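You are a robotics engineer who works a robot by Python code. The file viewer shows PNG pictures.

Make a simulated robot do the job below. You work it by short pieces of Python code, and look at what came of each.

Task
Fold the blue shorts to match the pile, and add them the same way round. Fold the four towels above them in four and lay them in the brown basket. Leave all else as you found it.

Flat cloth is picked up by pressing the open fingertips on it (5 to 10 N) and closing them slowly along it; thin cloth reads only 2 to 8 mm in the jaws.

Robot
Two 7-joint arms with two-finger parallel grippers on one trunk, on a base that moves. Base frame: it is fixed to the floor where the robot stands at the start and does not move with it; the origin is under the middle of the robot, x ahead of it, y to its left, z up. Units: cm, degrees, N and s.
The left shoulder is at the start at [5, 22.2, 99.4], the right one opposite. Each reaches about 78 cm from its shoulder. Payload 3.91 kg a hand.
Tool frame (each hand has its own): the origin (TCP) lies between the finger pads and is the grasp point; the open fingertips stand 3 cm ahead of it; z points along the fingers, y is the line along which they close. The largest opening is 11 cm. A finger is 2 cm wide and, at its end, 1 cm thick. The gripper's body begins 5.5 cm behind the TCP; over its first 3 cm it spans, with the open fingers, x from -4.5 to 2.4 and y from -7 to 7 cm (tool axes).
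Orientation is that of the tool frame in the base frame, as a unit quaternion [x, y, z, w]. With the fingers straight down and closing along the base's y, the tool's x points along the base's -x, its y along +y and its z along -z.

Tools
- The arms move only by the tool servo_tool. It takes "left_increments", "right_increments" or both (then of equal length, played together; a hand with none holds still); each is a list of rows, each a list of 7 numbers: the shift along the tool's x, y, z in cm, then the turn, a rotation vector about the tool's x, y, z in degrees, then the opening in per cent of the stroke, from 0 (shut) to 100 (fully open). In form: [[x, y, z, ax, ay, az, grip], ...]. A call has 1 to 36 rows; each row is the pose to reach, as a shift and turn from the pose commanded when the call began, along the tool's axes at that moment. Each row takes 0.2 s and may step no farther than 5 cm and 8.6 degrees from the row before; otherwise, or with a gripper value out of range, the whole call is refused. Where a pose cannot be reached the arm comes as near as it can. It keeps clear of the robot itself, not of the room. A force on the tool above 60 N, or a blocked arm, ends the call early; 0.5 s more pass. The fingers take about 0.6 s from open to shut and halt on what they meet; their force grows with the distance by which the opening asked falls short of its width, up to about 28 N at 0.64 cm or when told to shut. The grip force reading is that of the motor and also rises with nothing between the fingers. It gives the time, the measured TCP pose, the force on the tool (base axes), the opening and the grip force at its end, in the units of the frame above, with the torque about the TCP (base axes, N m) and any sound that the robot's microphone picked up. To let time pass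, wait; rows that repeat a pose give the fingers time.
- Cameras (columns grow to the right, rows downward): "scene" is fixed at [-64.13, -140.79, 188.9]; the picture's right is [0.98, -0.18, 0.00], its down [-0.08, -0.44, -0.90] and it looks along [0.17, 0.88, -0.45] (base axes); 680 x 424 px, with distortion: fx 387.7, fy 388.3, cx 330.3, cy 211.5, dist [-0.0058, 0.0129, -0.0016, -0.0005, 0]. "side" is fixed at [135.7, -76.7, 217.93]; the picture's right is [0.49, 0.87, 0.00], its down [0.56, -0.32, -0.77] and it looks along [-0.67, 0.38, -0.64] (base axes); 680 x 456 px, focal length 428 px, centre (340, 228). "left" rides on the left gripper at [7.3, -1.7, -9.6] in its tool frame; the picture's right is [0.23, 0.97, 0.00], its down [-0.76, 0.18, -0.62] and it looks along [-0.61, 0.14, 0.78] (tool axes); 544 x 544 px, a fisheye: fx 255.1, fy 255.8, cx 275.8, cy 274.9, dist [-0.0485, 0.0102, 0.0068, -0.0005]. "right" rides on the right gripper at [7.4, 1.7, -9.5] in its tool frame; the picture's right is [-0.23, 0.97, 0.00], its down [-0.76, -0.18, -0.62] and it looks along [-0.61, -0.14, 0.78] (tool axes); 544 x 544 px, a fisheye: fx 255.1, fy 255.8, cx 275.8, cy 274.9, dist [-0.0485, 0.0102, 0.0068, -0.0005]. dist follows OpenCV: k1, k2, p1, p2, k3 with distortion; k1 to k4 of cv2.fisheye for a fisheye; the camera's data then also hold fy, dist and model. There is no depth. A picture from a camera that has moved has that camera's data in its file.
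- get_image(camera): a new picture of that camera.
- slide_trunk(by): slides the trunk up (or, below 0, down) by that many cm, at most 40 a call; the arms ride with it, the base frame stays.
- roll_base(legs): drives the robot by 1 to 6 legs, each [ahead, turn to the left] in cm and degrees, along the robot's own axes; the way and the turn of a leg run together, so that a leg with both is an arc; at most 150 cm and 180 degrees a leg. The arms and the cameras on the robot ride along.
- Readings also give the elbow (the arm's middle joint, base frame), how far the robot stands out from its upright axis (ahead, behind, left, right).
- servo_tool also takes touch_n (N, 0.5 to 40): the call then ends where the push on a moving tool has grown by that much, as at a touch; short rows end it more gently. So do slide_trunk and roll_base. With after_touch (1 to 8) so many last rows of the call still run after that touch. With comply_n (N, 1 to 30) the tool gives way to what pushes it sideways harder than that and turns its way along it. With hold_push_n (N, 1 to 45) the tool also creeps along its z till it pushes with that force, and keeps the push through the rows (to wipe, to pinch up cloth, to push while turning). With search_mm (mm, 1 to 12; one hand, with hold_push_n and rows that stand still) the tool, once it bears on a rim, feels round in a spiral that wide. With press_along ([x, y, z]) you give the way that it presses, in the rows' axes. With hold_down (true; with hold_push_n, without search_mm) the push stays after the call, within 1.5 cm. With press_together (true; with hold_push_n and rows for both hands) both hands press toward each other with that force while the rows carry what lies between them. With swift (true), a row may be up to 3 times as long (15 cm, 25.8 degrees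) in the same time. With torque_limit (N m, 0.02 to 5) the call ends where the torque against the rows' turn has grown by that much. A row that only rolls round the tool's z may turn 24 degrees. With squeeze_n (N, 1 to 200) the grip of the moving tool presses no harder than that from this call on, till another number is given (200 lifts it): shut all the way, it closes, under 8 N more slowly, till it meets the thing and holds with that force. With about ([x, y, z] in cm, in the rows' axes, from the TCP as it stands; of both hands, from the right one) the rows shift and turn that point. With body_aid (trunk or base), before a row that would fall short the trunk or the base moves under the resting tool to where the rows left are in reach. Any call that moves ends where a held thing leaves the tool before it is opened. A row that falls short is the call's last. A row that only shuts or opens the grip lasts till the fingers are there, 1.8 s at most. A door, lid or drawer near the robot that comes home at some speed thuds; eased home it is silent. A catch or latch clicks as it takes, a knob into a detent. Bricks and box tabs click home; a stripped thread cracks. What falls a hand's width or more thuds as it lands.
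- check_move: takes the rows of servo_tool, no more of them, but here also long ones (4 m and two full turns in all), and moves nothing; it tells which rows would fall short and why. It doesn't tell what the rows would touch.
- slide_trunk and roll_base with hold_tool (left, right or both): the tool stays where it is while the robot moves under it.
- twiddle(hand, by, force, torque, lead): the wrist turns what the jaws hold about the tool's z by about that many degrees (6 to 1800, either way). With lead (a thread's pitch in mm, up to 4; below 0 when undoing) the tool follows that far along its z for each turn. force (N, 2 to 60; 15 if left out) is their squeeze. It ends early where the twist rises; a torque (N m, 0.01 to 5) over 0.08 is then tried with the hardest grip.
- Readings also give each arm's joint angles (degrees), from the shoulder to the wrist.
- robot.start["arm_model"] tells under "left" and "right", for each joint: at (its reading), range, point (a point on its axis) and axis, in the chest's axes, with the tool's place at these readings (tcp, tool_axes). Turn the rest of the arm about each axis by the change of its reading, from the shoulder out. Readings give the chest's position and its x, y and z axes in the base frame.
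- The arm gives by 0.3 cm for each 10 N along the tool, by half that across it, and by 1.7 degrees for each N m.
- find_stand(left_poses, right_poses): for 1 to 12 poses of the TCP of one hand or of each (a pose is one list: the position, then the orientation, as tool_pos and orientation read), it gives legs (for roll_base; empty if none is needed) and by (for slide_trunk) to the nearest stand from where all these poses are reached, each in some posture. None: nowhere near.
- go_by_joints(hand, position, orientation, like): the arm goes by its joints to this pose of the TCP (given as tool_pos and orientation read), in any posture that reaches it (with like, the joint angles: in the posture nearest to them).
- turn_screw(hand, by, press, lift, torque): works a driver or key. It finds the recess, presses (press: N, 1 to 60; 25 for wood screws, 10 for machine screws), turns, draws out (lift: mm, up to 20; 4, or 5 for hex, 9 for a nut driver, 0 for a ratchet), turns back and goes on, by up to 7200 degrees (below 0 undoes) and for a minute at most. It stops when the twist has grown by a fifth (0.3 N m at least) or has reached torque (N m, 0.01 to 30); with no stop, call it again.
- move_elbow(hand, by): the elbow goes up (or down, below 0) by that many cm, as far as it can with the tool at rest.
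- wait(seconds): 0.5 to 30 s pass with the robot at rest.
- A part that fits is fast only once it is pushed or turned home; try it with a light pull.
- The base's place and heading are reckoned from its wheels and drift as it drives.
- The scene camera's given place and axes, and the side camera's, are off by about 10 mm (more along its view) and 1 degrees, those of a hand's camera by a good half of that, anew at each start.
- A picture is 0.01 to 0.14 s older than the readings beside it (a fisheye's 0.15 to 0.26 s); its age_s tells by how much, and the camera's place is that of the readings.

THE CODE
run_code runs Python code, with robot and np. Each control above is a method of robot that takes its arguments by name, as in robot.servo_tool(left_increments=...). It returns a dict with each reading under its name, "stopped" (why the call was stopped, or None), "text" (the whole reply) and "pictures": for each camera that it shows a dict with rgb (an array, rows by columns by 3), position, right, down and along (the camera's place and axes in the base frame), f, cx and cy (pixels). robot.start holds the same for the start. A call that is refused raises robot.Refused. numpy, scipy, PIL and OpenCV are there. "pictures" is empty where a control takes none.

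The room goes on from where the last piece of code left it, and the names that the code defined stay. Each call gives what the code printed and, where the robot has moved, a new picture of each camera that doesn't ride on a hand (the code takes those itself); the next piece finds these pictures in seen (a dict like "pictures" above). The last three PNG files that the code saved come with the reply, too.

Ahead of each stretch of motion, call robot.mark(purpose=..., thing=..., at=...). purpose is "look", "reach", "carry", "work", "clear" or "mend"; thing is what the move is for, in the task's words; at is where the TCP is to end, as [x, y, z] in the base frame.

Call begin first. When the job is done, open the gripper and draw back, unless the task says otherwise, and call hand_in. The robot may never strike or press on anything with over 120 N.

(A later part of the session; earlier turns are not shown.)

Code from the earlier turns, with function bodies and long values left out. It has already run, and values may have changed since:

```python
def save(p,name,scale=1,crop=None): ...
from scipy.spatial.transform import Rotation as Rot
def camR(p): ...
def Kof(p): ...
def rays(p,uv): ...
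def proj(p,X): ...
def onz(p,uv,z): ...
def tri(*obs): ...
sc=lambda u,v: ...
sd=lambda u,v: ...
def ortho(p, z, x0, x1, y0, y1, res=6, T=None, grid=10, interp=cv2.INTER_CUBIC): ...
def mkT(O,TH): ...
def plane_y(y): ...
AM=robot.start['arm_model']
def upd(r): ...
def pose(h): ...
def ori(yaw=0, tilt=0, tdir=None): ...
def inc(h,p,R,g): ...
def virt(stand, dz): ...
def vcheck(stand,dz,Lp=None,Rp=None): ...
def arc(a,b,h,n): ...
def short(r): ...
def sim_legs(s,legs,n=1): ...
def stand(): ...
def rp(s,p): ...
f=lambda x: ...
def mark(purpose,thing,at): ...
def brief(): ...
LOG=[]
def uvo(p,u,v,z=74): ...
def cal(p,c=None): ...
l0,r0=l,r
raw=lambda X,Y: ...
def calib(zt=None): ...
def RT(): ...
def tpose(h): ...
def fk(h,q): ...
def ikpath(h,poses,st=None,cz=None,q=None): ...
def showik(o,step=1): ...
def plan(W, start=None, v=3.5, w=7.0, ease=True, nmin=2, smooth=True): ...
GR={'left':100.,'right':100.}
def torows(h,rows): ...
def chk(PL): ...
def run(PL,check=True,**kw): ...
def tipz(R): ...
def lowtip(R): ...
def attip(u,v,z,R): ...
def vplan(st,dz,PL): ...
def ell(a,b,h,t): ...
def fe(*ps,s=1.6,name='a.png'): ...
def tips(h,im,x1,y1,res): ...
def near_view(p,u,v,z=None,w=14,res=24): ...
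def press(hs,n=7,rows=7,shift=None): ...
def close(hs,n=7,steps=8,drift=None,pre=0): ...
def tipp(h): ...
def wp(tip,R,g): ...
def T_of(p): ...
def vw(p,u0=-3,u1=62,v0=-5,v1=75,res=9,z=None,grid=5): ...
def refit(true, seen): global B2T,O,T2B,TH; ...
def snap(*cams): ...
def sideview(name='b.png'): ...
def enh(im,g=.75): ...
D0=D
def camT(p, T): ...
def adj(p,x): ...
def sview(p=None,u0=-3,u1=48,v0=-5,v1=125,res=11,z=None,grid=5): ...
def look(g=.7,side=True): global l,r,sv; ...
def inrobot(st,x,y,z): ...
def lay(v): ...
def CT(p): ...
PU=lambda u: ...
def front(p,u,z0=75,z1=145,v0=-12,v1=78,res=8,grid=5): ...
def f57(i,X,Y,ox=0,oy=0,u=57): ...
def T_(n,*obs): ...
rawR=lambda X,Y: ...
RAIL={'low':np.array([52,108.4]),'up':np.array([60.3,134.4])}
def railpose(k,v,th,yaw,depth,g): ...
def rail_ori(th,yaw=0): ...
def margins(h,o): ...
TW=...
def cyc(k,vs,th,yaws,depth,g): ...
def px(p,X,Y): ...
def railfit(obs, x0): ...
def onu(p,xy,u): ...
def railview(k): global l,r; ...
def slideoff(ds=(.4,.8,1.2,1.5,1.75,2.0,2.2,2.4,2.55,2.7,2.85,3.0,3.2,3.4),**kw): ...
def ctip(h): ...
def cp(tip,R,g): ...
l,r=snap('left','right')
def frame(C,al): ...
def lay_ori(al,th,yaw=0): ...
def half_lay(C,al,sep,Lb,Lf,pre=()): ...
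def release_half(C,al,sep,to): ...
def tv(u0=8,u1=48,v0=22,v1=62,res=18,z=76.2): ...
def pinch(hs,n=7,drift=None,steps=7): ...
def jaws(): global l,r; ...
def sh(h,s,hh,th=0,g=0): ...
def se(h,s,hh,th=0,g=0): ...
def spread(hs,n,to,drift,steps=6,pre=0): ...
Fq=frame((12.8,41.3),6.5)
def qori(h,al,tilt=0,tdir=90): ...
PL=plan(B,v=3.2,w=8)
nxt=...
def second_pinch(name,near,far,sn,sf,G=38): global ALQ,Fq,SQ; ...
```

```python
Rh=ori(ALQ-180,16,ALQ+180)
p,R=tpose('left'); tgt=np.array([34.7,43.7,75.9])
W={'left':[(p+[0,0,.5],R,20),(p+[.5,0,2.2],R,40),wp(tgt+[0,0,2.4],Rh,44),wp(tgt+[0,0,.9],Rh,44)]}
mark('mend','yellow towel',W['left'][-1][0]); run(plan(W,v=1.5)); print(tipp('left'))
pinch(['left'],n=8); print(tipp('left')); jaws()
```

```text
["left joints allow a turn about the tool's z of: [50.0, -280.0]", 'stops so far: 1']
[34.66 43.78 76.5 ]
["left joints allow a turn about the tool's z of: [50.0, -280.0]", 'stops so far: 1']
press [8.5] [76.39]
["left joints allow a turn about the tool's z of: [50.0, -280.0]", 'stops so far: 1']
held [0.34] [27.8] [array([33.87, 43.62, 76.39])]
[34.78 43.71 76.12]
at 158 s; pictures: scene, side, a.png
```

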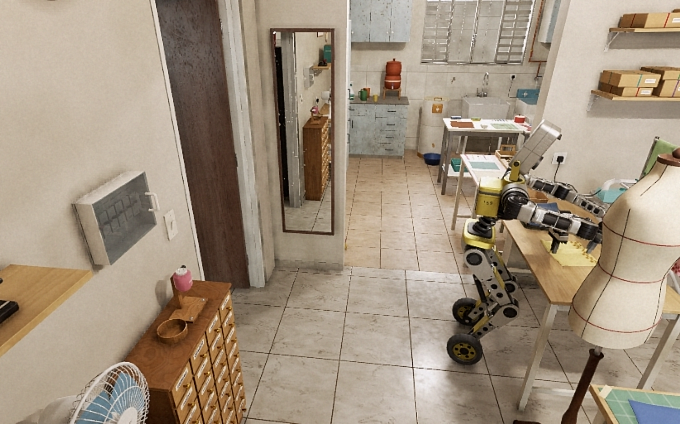

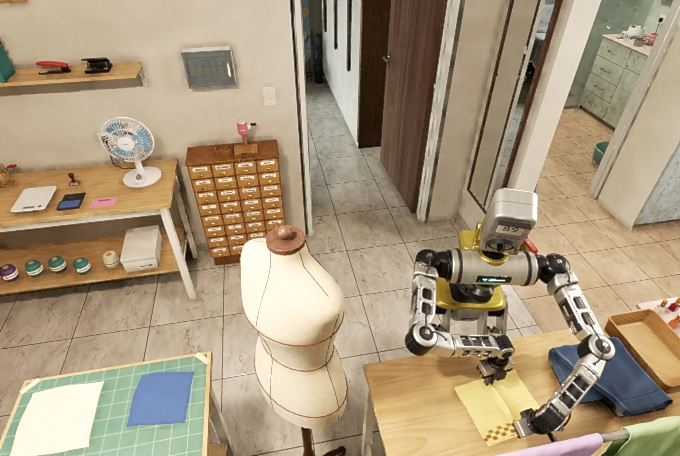

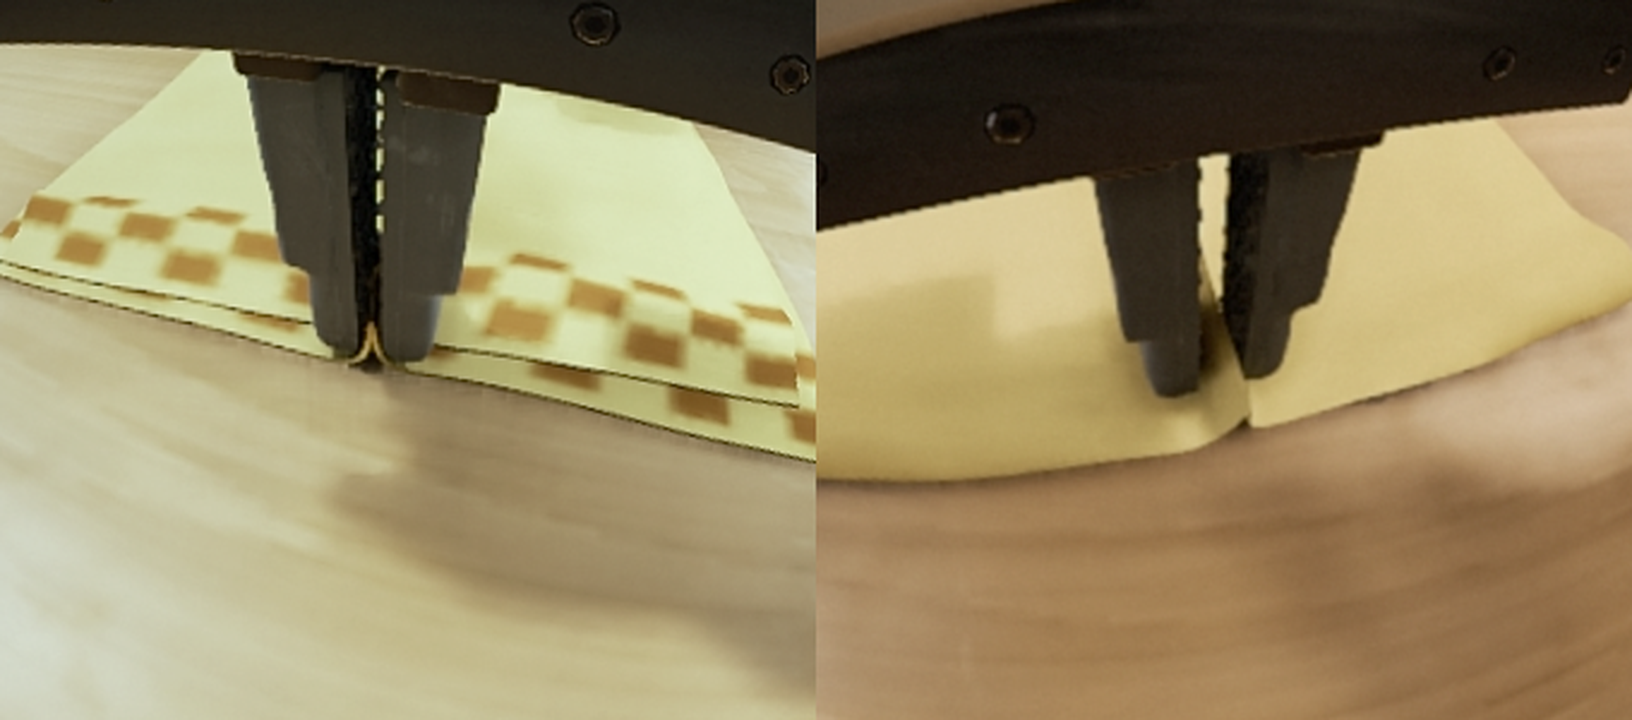

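```python
def second_lift(name,t0=9.5):
    global SQ
    o=Fq(0,0,0); a=Fq(1,0,0)-o
    SQ={h:(ctip(h)-o)@a for h in SQ}; print(SQ)
    W={}
    for h in SQ:
        R0=tpose(h)[1]; Rm=Rot.from_quat(R0.as_quat()*np.sign(R0.as_quat()@qori(h,ALQ).as_quat())+qori(h,ALQ).as_quat())
        W[h]=[cp(Fq(SQ[h],.5,5),Rm,0),cp(Fq(SQ[h],3.5,11),qori(h,ALQ,0),0),cp(Fq(SQ[h],t0,14),qori(h,ALQ,6),0)]
    mark('work',name,W['left'][-1][0]); run(plan(W,v=2.0))
second_lift('yellow towel'); brief(); look()
```

```text
{'left': np.float64(20.479912126392733), 'right': np.float64(2.325668715729909)}
["left joints allow a turn about the tool's z of: [70.0, -270.0]", "right joints allow a turn about the tool's z of: [270.0, -70.0]", 'stops so far: 1']
L tcp [32.78 52.73 92.54] F [0.8, 0.1, -0.2] open 0.34 gf 27.7 elbow [ 24.16  77.99 108.6 ] q [86.9, 36.3, -82.6, 98.5, 87.4, -102.1, -98.2]
R tcp [14.89 50.88 92.49] F [0.9, 0.3, -0.6] open 0.47 gf 5.8 elbow [ 14.44  20.12 111.2 ] q [93.0, 0.1, -89.1, 106.6, -86.5, 84.3, -93.1]
t 160.3 stand [-14.21  47.99 -14.08] chest z 109.67 stopped None
at 161 s; pictures: scene, side, a.png, b.png
```

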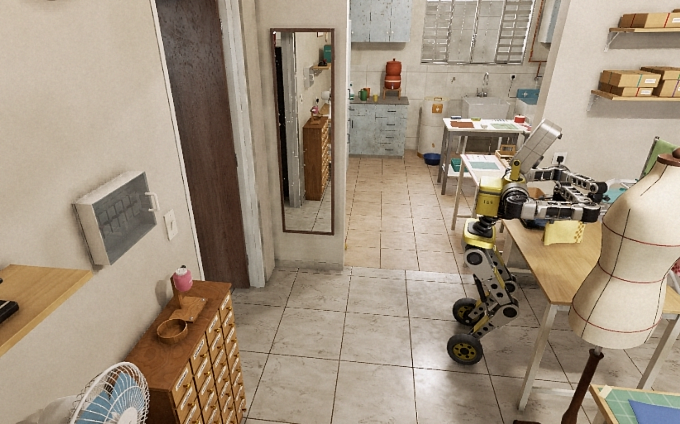

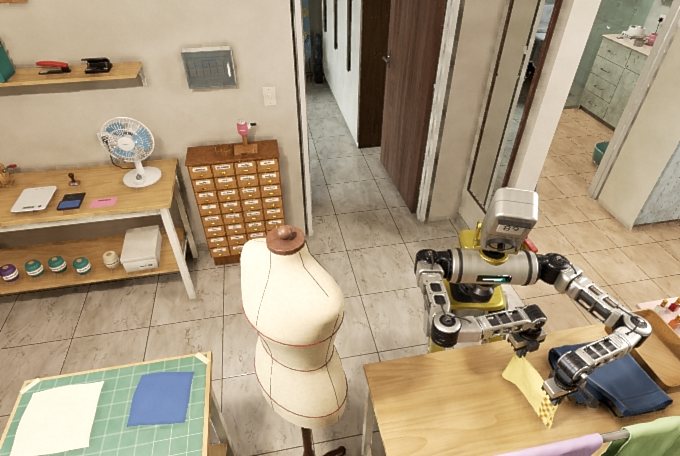

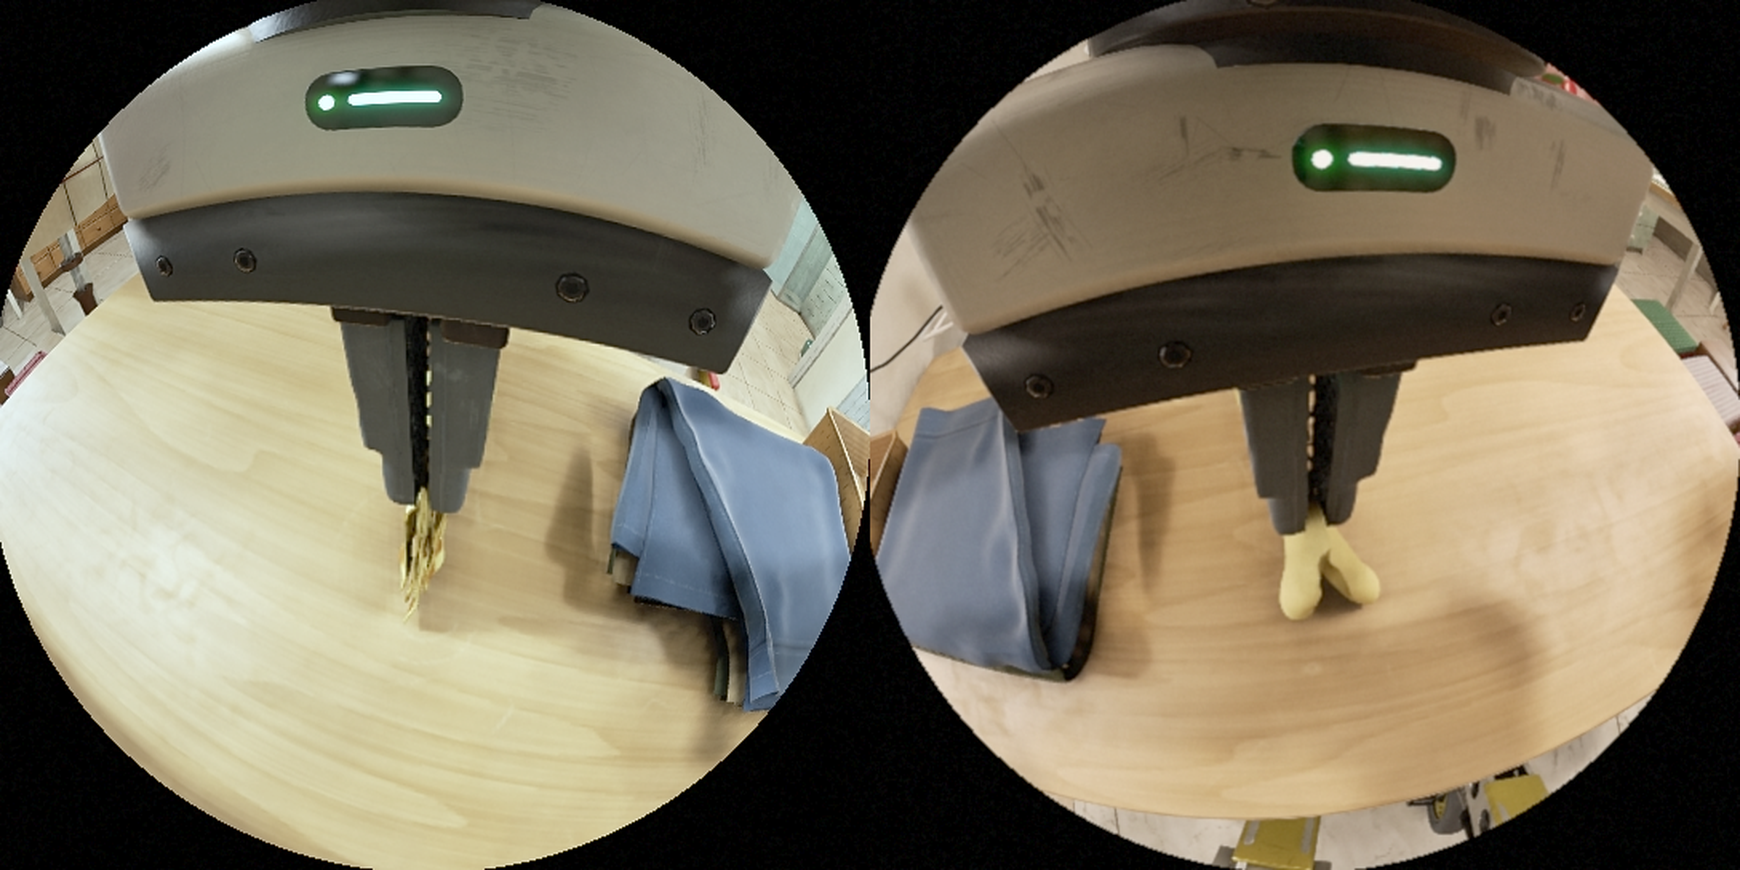

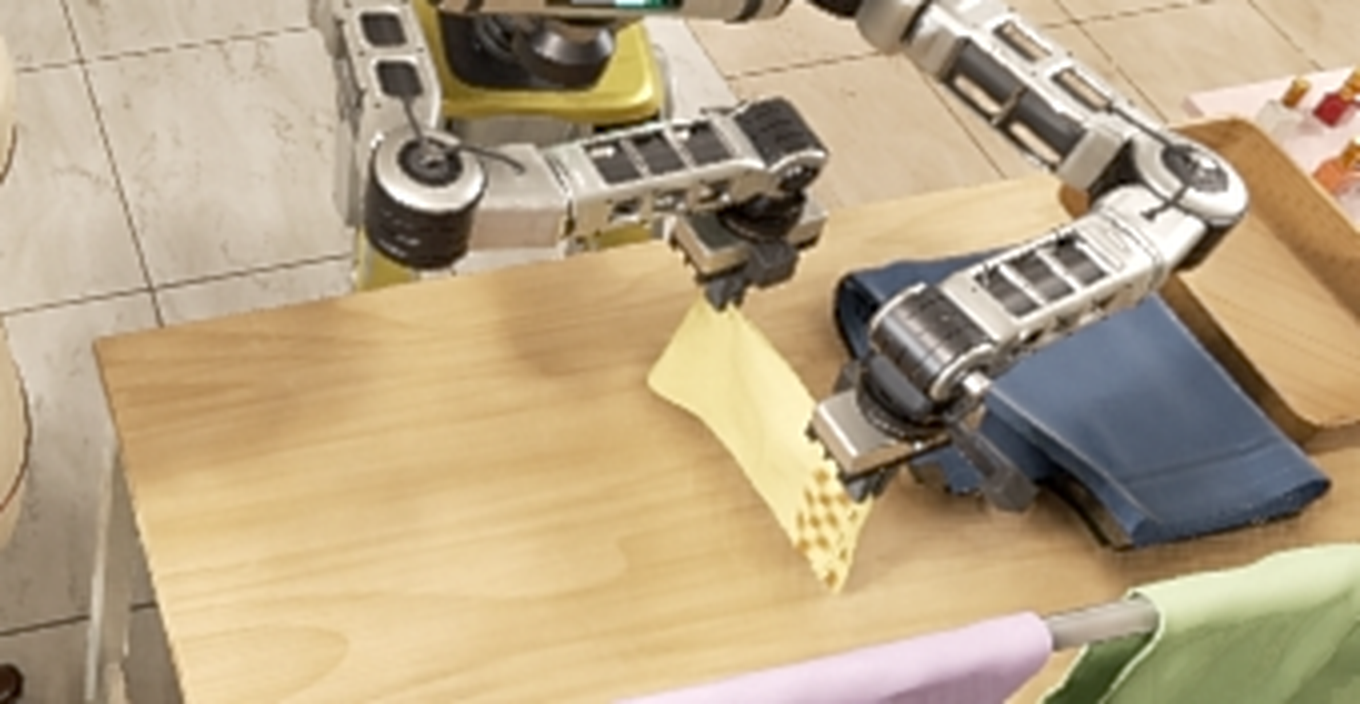

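```python
i35=[i for i,p in enumerate(LOG) if p['cam']=='left' and p['t']==64.8][0]; i39=[i for i,p in enumerate(LOG) if p['cam']=='left' and p['t']==68.1][0]; i47=[i for i,p in enumerate(LOG) if p['cam']=='left' and p['t']==86.3][0]
def ov(p,z,u0=-4,u1=40,v0=92,v1=124,res=13): return ortho(CT(p),z,u0,u1,v0,v1,res=res,grid=2)
sv0=dict(D0); sv0['cam']='side'
ps=[l0,LOG[i39],LOG[i47],sv0]
save(np.vstack([np.hstack([ov(p,z) for p in ps]) for z in(76.4,82.5)]),'a.png')
```

```text
at 161 s; pictures: a.png
```

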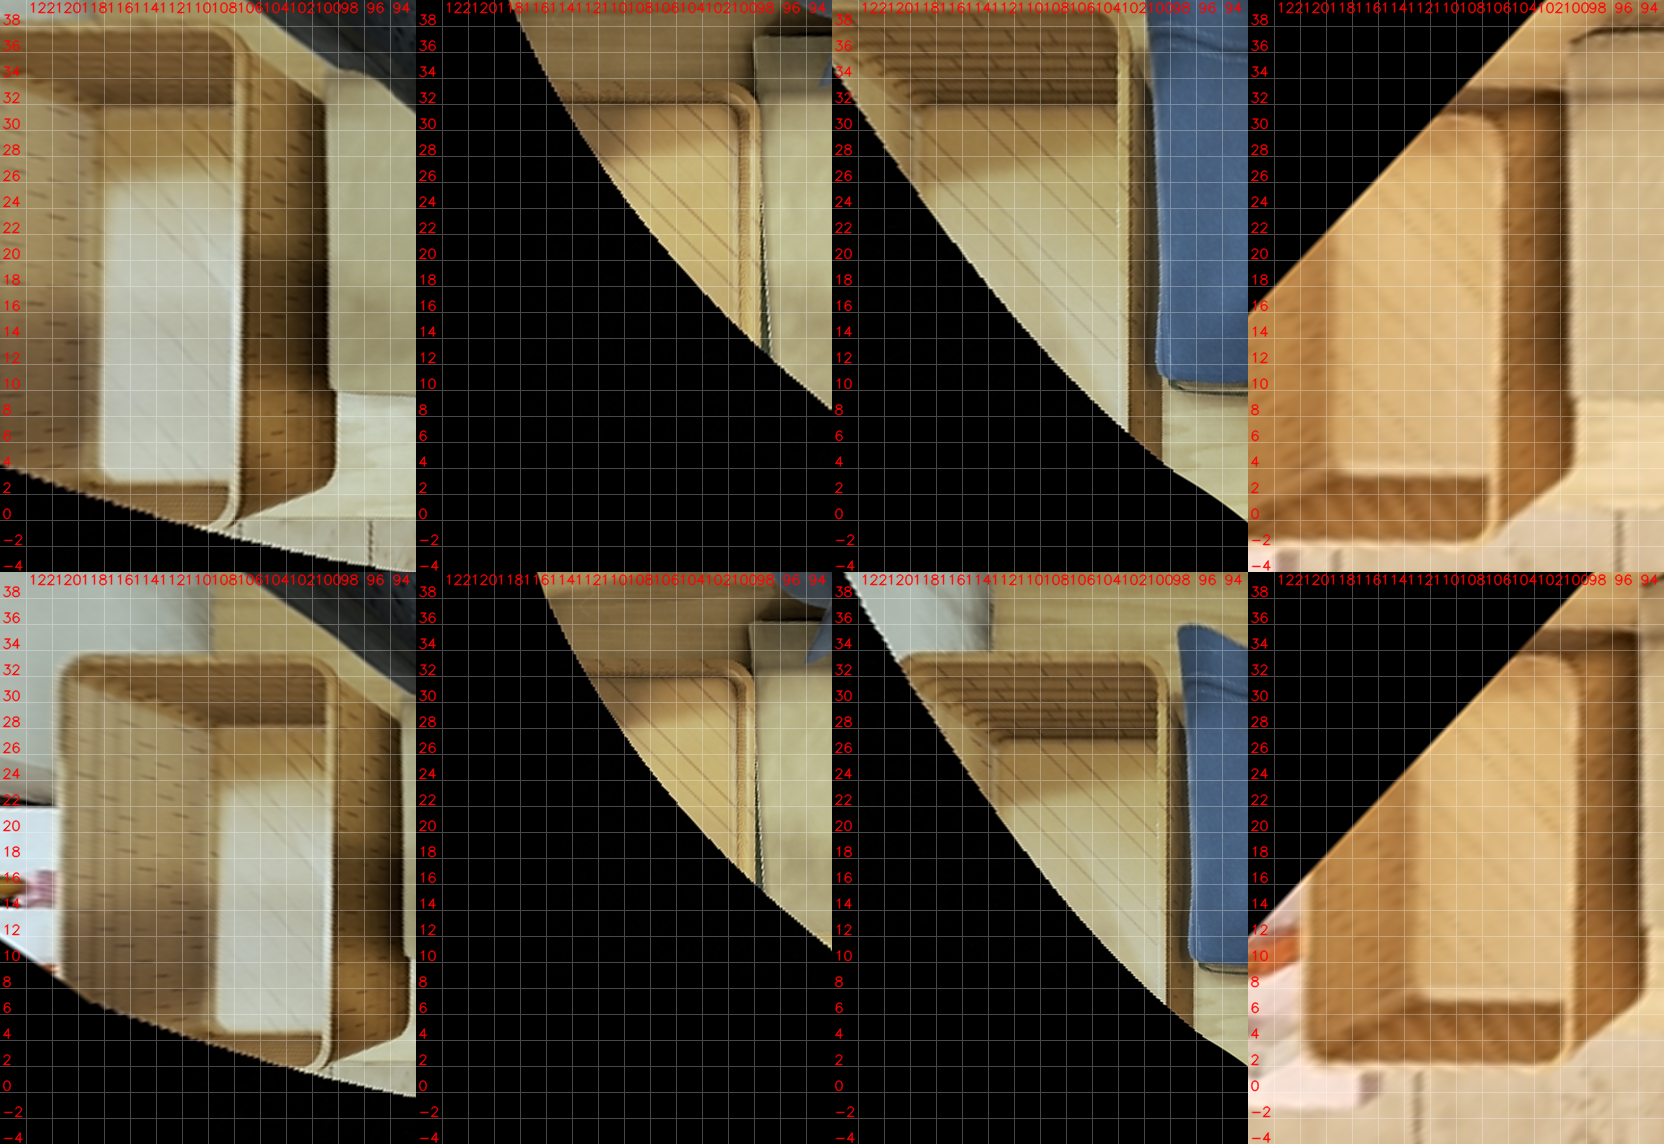

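```python
import inspect
names=['upd','brief','stand','sim_legs','rp','inrobot','mark','tpose','ctip','tipp','ori','rail_ori','lay_ori','qori','wp','cp','plan','chk','run','vplan','ikpath','showik','margins','press','close','pinch','spread','railpose','cyc','railfit','px','onu','railview','slideoff','frame','half_lay','release_half','second_pinch','second_lift','snap','look','jaws','fe','enh','save','cal','tri','T_','onz','vw','tv','near_view','front','sview','ov','refit','T2B','B2T']
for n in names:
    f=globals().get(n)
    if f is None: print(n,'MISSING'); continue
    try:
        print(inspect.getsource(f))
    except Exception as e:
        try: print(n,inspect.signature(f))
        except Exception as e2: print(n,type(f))
brief()
```

```text
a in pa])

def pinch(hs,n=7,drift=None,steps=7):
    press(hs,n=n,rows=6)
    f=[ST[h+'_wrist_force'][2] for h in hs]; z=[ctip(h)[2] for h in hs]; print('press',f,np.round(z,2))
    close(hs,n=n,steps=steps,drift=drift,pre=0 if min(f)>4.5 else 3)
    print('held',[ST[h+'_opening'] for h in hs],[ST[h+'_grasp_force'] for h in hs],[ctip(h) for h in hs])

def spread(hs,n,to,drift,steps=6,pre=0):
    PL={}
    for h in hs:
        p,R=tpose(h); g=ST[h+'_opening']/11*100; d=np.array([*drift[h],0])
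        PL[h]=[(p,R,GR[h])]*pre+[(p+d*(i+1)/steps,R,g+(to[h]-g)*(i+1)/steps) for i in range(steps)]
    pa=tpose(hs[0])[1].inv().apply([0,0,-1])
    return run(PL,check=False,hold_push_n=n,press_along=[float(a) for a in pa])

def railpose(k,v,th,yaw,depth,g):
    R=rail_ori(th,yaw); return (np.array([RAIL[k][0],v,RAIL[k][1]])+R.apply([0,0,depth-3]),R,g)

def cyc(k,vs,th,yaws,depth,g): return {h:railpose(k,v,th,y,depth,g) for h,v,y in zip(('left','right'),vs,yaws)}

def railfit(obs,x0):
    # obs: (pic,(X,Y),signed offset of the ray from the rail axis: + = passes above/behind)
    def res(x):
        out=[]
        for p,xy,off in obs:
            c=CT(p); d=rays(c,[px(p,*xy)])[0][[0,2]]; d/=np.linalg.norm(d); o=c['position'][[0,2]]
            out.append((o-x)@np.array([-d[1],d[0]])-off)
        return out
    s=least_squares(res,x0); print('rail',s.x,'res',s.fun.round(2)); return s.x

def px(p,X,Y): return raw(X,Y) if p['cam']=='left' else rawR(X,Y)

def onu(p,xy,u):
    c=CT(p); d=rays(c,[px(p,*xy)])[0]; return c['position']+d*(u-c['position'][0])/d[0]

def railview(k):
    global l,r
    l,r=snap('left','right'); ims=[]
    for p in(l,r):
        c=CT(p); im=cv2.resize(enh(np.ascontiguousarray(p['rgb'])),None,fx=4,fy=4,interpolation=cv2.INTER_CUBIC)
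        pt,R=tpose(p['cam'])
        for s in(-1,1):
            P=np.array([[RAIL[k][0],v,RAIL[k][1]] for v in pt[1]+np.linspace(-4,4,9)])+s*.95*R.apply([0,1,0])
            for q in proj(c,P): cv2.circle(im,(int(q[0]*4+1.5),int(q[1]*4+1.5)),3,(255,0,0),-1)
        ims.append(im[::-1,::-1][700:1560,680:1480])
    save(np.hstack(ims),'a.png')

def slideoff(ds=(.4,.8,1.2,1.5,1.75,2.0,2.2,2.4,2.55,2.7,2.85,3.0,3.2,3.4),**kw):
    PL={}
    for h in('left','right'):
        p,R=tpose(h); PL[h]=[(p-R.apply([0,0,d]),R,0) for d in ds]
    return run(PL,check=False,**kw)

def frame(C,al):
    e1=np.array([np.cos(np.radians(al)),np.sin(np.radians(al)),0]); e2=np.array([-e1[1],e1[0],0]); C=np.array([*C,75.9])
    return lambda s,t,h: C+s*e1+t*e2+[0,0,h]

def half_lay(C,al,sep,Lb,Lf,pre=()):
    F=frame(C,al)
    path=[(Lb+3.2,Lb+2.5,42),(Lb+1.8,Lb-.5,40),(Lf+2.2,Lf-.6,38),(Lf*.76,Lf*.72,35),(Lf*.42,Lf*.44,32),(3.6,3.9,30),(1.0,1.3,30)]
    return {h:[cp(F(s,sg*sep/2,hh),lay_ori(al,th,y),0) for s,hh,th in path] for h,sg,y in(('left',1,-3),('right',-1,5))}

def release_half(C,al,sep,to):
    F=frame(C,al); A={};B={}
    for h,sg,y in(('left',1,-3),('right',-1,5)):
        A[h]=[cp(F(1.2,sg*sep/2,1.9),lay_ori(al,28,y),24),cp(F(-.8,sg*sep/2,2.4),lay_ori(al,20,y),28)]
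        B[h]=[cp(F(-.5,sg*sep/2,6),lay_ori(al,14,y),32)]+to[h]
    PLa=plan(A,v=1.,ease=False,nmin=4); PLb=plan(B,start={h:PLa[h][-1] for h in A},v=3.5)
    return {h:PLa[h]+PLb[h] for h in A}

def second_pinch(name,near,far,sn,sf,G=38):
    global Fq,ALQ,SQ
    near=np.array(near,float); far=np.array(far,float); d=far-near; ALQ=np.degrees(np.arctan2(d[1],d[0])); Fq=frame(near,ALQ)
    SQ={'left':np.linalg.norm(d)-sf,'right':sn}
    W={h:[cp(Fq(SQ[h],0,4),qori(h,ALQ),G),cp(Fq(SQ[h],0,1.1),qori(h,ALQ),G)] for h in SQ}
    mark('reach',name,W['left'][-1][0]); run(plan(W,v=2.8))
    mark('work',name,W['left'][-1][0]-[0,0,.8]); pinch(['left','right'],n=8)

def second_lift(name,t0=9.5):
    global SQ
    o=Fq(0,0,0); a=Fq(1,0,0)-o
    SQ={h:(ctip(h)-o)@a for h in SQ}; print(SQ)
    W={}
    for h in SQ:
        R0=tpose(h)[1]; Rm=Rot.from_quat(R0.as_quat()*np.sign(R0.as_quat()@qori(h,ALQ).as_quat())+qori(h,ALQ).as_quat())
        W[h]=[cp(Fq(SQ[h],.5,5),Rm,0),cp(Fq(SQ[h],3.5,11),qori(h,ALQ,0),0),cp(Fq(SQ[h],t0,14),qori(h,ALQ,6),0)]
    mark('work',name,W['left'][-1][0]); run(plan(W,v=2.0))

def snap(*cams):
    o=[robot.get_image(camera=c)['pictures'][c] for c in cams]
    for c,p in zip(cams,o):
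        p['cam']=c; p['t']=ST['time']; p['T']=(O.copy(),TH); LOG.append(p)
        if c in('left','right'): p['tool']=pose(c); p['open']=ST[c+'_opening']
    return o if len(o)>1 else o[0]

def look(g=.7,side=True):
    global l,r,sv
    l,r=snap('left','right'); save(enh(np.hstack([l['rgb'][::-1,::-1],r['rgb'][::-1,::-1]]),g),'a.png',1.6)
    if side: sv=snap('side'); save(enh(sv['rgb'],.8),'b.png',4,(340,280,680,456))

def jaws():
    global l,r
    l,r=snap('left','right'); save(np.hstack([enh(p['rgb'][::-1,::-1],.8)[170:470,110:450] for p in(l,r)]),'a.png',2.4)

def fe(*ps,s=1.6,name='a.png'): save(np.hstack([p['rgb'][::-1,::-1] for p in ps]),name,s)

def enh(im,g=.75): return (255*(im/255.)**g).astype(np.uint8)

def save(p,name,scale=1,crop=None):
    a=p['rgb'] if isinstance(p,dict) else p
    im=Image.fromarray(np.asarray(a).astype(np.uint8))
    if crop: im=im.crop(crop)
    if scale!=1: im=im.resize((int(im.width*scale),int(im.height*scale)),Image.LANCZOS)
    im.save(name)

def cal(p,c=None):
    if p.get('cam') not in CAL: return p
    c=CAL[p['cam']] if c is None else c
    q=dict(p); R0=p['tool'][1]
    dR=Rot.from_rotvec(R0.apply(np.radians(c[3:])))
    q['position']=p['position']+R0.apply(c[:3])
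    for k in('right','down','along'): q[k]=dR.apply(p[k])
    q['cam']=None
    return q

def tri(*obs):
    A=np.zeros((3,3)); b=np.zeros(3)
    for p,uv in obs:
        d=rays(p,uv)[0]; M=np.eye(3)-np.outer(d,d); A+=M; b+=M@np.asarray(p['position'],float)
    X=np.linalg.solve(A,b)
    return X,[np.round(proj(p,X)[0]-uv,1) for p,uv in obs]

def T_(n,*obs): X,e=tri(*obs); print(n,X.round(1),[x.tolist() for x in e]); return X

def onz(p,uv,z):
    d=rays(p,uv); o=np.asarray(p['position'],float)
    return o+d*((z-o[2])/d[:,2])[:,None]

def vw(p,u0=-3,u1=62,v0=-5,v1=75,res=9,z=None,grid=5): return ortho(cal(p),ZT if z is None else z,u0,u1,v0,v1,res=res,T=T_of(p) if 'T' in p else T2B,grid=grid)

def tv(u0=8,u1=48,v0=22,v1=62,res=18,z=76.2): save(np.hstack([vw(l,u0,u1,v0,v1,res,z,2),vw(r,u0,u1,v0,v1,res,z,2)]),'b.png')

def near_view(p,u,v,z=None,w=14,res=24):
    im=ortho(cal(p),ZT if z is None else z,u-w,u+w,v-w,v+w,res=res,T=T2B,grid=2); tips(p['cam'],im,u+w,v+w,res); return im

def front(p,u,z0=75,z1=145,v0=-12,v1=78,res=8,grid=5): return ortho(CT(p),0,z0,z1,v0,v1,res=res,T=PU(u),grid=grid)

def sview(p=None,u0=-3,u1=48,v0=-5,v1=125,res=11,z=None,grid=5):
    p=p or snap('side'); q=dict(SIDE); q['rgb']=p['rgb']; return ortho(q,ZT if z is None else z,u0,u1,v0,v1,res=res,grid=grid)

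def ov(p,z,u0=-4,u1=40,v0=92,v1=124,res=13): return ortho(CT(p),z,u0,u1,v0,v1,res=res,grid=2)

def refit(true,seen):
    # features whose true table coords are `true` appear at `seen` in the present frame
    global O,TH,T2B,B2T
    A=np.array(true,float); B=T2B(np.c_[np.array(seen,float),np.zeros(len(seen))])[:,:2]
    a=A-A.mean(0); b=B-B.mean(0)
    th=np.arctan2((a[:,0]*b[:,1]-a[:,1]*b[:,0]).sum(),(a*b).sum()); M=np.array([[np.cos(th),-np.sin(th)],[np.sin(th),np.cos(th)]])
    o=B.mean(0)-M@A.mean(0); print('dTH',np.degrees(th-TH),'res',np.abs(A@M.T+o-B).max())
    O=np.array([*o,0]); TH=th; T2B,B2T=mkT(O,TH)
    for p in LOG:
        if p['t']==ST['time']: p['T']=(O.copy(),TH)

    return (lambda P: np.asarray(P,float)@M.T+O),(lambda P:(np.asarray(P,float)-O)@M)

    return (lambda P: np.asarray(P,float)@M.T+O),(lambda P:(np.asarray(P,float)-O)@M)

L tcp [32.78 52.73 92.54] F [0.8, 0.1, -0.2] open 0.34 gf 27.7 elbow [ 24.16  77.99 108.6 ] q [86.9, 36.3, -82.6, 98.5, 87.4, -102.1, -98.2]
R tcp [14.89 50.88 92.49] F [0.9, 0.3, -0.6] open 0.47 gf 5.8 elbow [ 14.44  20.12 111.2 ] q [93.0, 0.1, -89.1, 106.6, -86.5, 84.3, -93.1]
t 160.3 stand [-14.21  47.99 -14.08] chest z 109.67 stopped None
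at 161 s; pictures: none, as the robot has not moved
```

```python
print(TW,RAIL,GR)
look()
sc=snap('scene'); save(sc,'c.png',2)
```

```text
{'yellow': ('low', (58.5, 39), 48, (0, 8)), 'pink': ('low', (28, 7.5), 55, (-25, -15)), 'green': ('up', (58.5, 39), 75, (-5, 10)), 'purple': ('up', (28, 7.5), 78, (-28, -18))} {'low': array([ 52.07, 109.01]), 'up': array([ 60.3, 134.4])} {'left': 0.0, 'right': 0.0}
at 163 s; pictures: a.png, b.png, c.png
```

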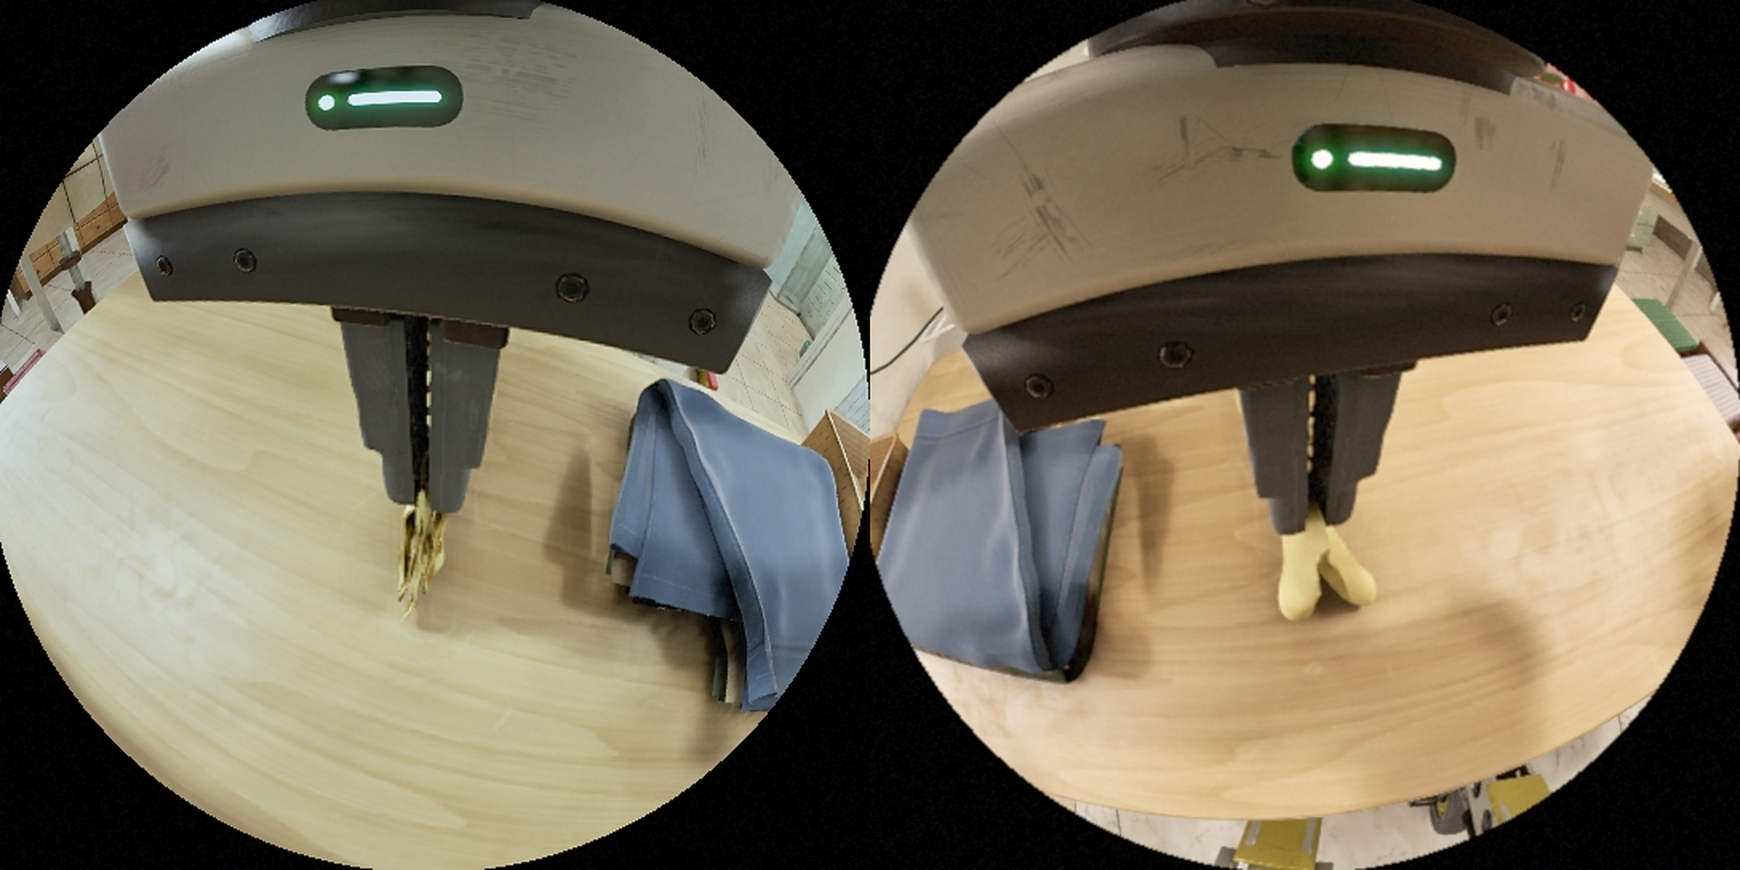

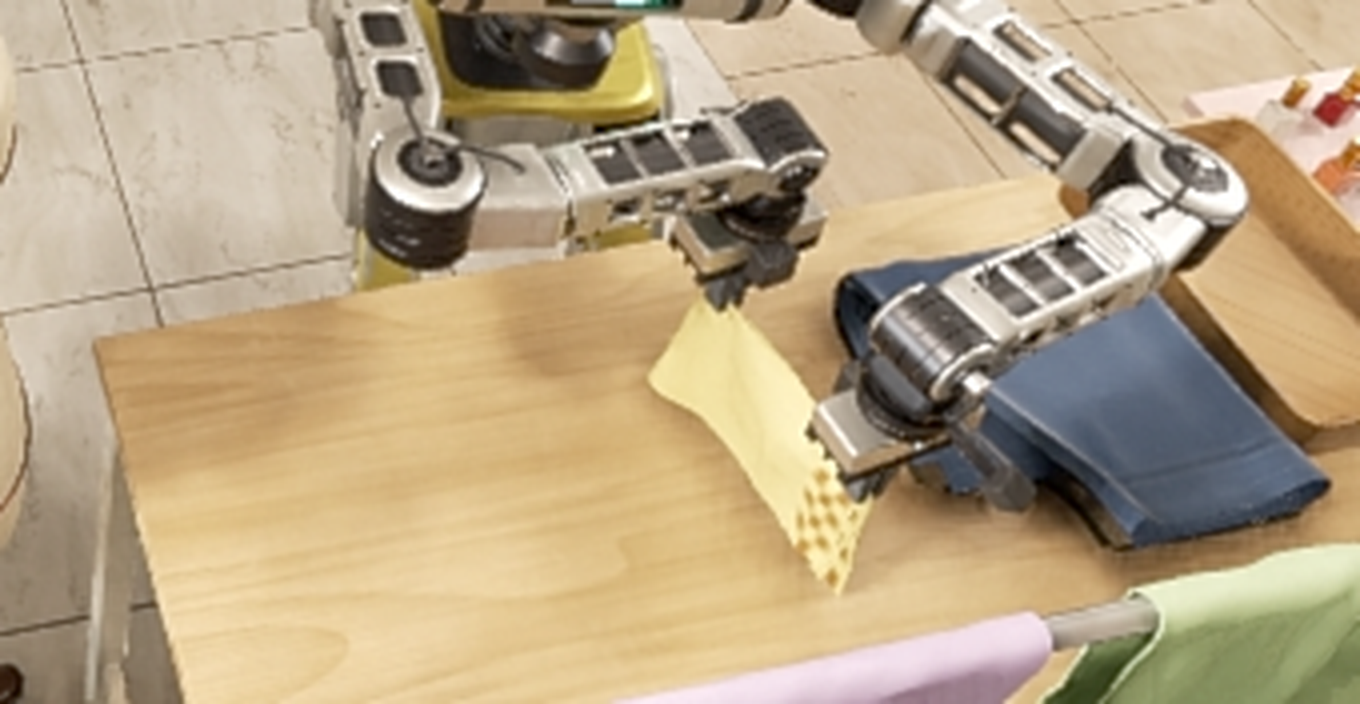

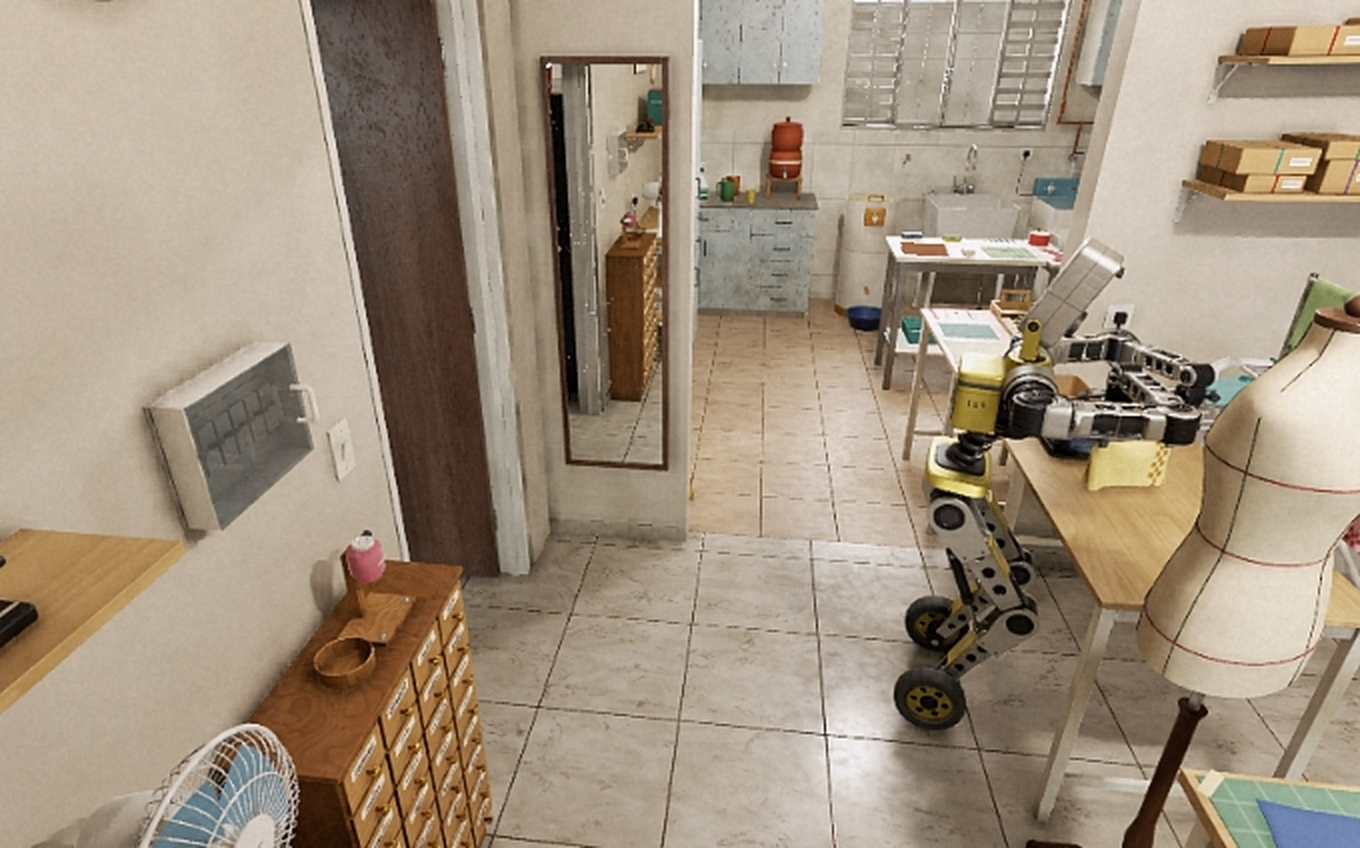

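```python
def bk_path(uc,sep,v_edge,zf,hang=11.5,al=0,near='right',tend=20,zc=98):
    # lay-down in basket: returns waypoints per hand
    pts=[(v_edge+.3,zc,4),(v_edge+.5,zf+hang+.6,4),(v_edge-.6,zf+hang-1.2,6),(v_edge-hang*.33,zf+hang*.66,10),(v_edge-hang*.68,zf+hang*.32,15),(v_edge-hang+.5,zf+.9,tend)]
    W={}
    for h in('left','right'):
        u=uc+(-sep/2 if h==near else sep/2)
        W[h]=[cp((u,v,z),qori(h,al,t),0) for v,z,t in pts]
    return W
sepY=np.linalg.norm((ctip('left')-ctip('right'))[:2]); print(sepY)
A=stand()
def moved(h,s0,s1,w):
    Rz=Rot.from_euler('z',s1[2]-s0[2],degrees=True); p=Rz.apply(np.asarray(w[0])-[s0[0],s0[1],0])+[s1[0],s1[1],0]
    return (p,Rz*w[1],w[2])
for st in [(-22,82,8),(-20,78,8),(-20,78,15),(-18,76,10),(-18,74,15),(-20,86,0),(-18,82,0),(-20,80,20)]:
    st=np.array(st,float)
    W=bk_path(17.5,sepY,115,76.4)
    S={h:moved(h,A,st,(tpose(h)[0]+[0,0,9],tpose(h)[1],0)) for h in W}
    PL=plan(W,start=S,v=3)
    print(st,[margins(h,ikpath(h,PL[h],st)) for h in PL])
    sub={h:[S[h]]+PL[h][1::2]+[PL[h][-1]] for h in PL}
    print('   ',vplan(st,0,sub)[:400])
```

```text
17.986053590380816
[-22.  82.   8.] ['err 0.0 minmargin 4 (j6 @0) form 141.6', 'err 10.0 minmargin 0 (j2 @3) form 93.0']
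    right hand would fall short: row 3, 4, 5, 6, 7, 8 (row 3: joint 2 at its end (1 is at the shoulder); short by 1.6 cm and 2.0 degrees; another posture of the arm reaches the last pose; with body_aid the robot looks for a place from which the rows are in reach)
[-20.  78.   8.] ['err 0.0 minmargin 4 (j6 @0) form 141.5', 'err 15.6 minmargin 1 (j2 @2) form 90.7']
    right hand would fall short: row 3, 4, 5, 6, 7, 8, 9 (row 3: joint 2 at its end (1 is at the shoulder); short by 2.7 cm and 3.0 degrees; another posture of the arm reaches the last pose; with body_aid the robot looks for a place from which the rows are in reach)
[-20.  78.  15.] ['err 0.0 minmargin 4 (j6 @0) form 139.7', 'err 10.5 minmargin 0 (j2 @3) form 95.0']
    right hand would fall short: row 3, 4, 5, 6, 7, 8 (row 3: joint 2 at its end (1 is at the shoulder); short by 1.5 cm and 3.0 degrees; another posture of the arm reaches the last pose; with body_aid the robot looks for a place from which the rows are in reach)
[-18.  76.  10.] ['err 0.0 minmargin 4 (j6 @0) form 141.4', 'err 16.6 minmargin 0 (j2 @2) form 90.3']
    right hand would fall short: row 3, 4, 5, 6, 7, 8, 9 (row 3: joint 2 at its end (1 is at the shoulder); short by 3.2 cm and 4.0 degrees; another posture of the arm reaches the last pose; with body_aid the robot looks for a place from which the rows are in reach)
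[-18.  74.  15.] ['err 0.0 minmargin 4 (j6 @0) form 139.4', 'err 16.2 minmargin 1 (j2 @15) form 91.4']
    right hand would fall short: row 3, 4, 5, 6, 7, 8, 9 (row 3: joint 2 at its end (1 is at the shoulder); short by 2.8 cm and 4.0 degrees; another posture of the arm reaches the last pose; with body_aid the robot looks for a place from which the rows are in reach)
[-20.  86.   0.] ['err 0.0 minmargin 4 (j6 @0) form 145.5', 'err 10.8 minmargin 0 (j2 @12) form 92.9']
    right hand would fall short: row 3, 4, 5, 6, 7, 8 (row 3: joint 2 at its end (1 is at the shoulder); short by 2.1 cm and 2.0 degrees; another posture of the arm reaches the last pose; with body_aid the robot looks for a place from which the rows are in reach)
[-18.  82.   0.] ['err 0.0 minmargin 4 (j6 @0) form 145.4', 'err 14.7 minmargin 0 (j2 @2) form 90.0']
    right hand would fall short: row 3, 4, 5, 6, 7, 8, 9 (row 3: the arm would meet the robot's body; short by 3.0 cm and 3.0 degrees; another posture of the arm reaches the last pose; with body_aid the robot looks for a place from which the rows are in reach)
[-20.  80.  20.] ['err 0.0 minmargin 4 (j6 @0) form 138.9', 'err 4.5 minmargin 1 (j2 @4) form 95.0']
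    right hand would fall short: row 4, 5, 6, 7 (row 4: joint 2 at its end (1 is at the shoulder); short by 1.3 cm and 3.0 degrees; another posture of the arm reaches the last pose; with body_aid the robot looks for a place from which the rows are in reach)
at 163 s; pictures: scene, side
```

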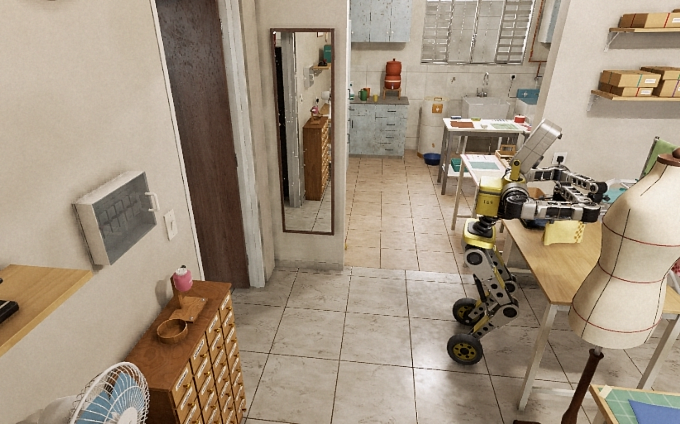

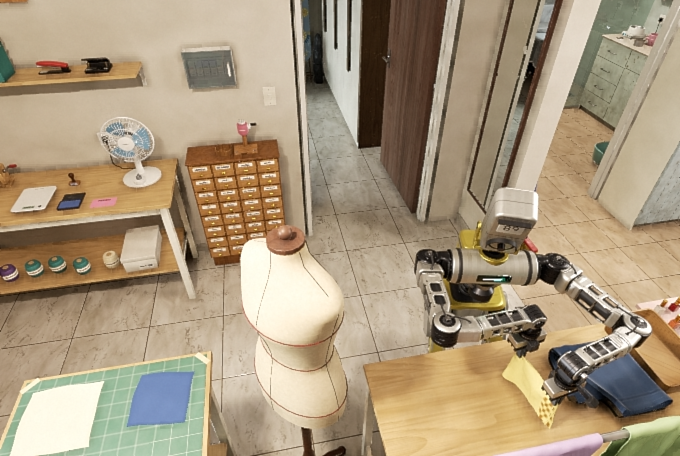

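```python
print(AM['left']['range'],AM['right']['range'])
res=[]
for v in (82,86,90,94):
  for hd in (0,8,16,24):
    st=np.array((-22,v,hd),float)
    W=bk_path(17.5,sepY,115,76.4,zc=96)
    S={h:moved(h,A,st,(tpose(h)[0]+[0,0,7],tpose(h)[1],0)) for h in W}
    PL=plan(W,start=S,v=4.5,w=8)
    print(st,[margins(h,ikpath(h,PL[h],st))[:32] for h in PL],vplan(st,0,{h:[S[h]]+PL[h][1::2]+[PL[h][-1]] for h in PL})[:130])
```

```text
[[-66.0, 170.0], [-23.0, 147.0], [-147.0, 147.0], [2.0, 144.0], [-164.0, 164.0], [-115.0, 115.0], [-172.0, 172.0]] [[-66.0, 170.0], [-23.0, 147.0], [-147.0, 147.0], [2.0, 144.0], [-164.0, 164.0], [-115.0, 115.0], [-172.0, 172.0]]
[-22.  82.   0.] ['err 0.0 minmargin 6 (j6 @0) form', 'err 15.1 minmargin 0 (j2 @2) for'] right hand would fall short: row 3, 4, 5, 6, 7, 8 (row 3: joint 2 at its end (1 is at the shoulder); short by 3.2 cm and 3.0 degre
[-22.  82.   8.] ['err 0.0 minmargin 6 (j6 @0) form', 'err 10.0 minmargin 0 (j2 @3) for'] right hand would fall short: row 3, 4, 5, 6, 7 (row 3: joint 2 at its end (1 is at the shoulder); short by 1.9 cm and 3.0 degrees;
[-22.  82.  16.] ['err 0.0 minmargin 6 (j6 @0) form', 'err 5.0 minmargin 1 (j2 @4) form'] right hand would fall short: row 4, 5, 6, 7 (row 4: joint 2 at its end (1 is at the shoulder); short by 1.6 cm and 3.0 degrees; an
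[-22.  82.  24.] ['err 0.0 minmargin 6 (j6 @0) form', 'err 0.0 minmargin 4 (j2 @9) form'] left hand would fall short: row 5, 6 (row 5: the arm would meet the other arm; short by 1.0 cm and 3.0 degrees; the last pose is i
[-22.  86.   0.] ['err 0.0 minmargin 6 (j6 @0) form', 'err 10.4 minmargin 0 (j2 @2) for'] right hand would fall short: row 3, 4, 5, 6, 7 (row 3: joint 2 at its end (1 is at the shoulder); short by 2.9 cm and 2.0 degrees;
[-22.  86.   8.] ['err 0.0 minmargin 6 (j6 @0) form', 'err 4.7 minmargin 0 (j2 @3) form'] right hand would fall short: row 3, 4, 5 (row 3: joint 2 at its end (1 is at the shoulder); short by 1.1 cm and 2.0 degrees; anoth
[-22.  86.  16.] ['err 0.0 minmargin 6 (j6 @0) form', 'err 0.0 minmargin 3 (j2 @7) form'] ok
[-22.  86.  24.] ['err 0.0 minmargin 6 (j6 @0) form', 'err 0.0 minmargin 13 (j2 @9) for'] left hand would fall short: row 5 (row 5: the arm would meet the other arm; short by 0.5 cm and 2.0 degrees; the last pose is in r
[-22.  90.   0.] ['err 0.0 minmargin 6 (j6 @0) form', 'err 4.9 minmargin 0 (j2 @2) form'] right hand would fall short: row 3, 4, 5 (row 3: joint 2 at its end (1 is at the shoulder); short by 2.1 cm and 3.0 degrees; anoth
[-22.  90.   8.] ['err 0.0 minmargin 6 (j6 @0) form', 'err 0.0 minmargin 1 (j2 @7) form'] ok
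[-22.  90.  16.] ['err 0.0 minmargin 6 (j6 @0) form', 'err 0.0 minmargin 11 (j2 @9) for'] ok
[-22.  90.  24.] ['err 0.0 minmargin 2 (j2 @18) for', 'err 0.0 minmargin 21 (j2 @11) fo'] ok
[-22.  94.   0.] ['err 0.0 minmargin 6 (j6 @0) form', 'err 0.0 minmargin 0 (j2 @5) form'] ok
[-22.  94.   8.] ['err 0.0 minmargin 6 (j6 @0) form', 'err 0.0 minmargin 9 (j2 @7) form'] ok
[-22.  94.  16.] ['err 0.0 minmargin 6 (j6 @0) form', 'err 0.0 minmargin 19 (j2 @9) for'] ok
[-22.  94.  24.] ['err 1.5 minmargin 0 (j2 @17) for', 'err 0.0 minmargin 16 (j4 @18) fo'] left hand would fall short: row 10, 11 (row 10: joint 2 at its end (1 is at the shoulder); short by 0.9 cm and 1.0 degrees; no cle
at 163 s; pictures: scene, side
```

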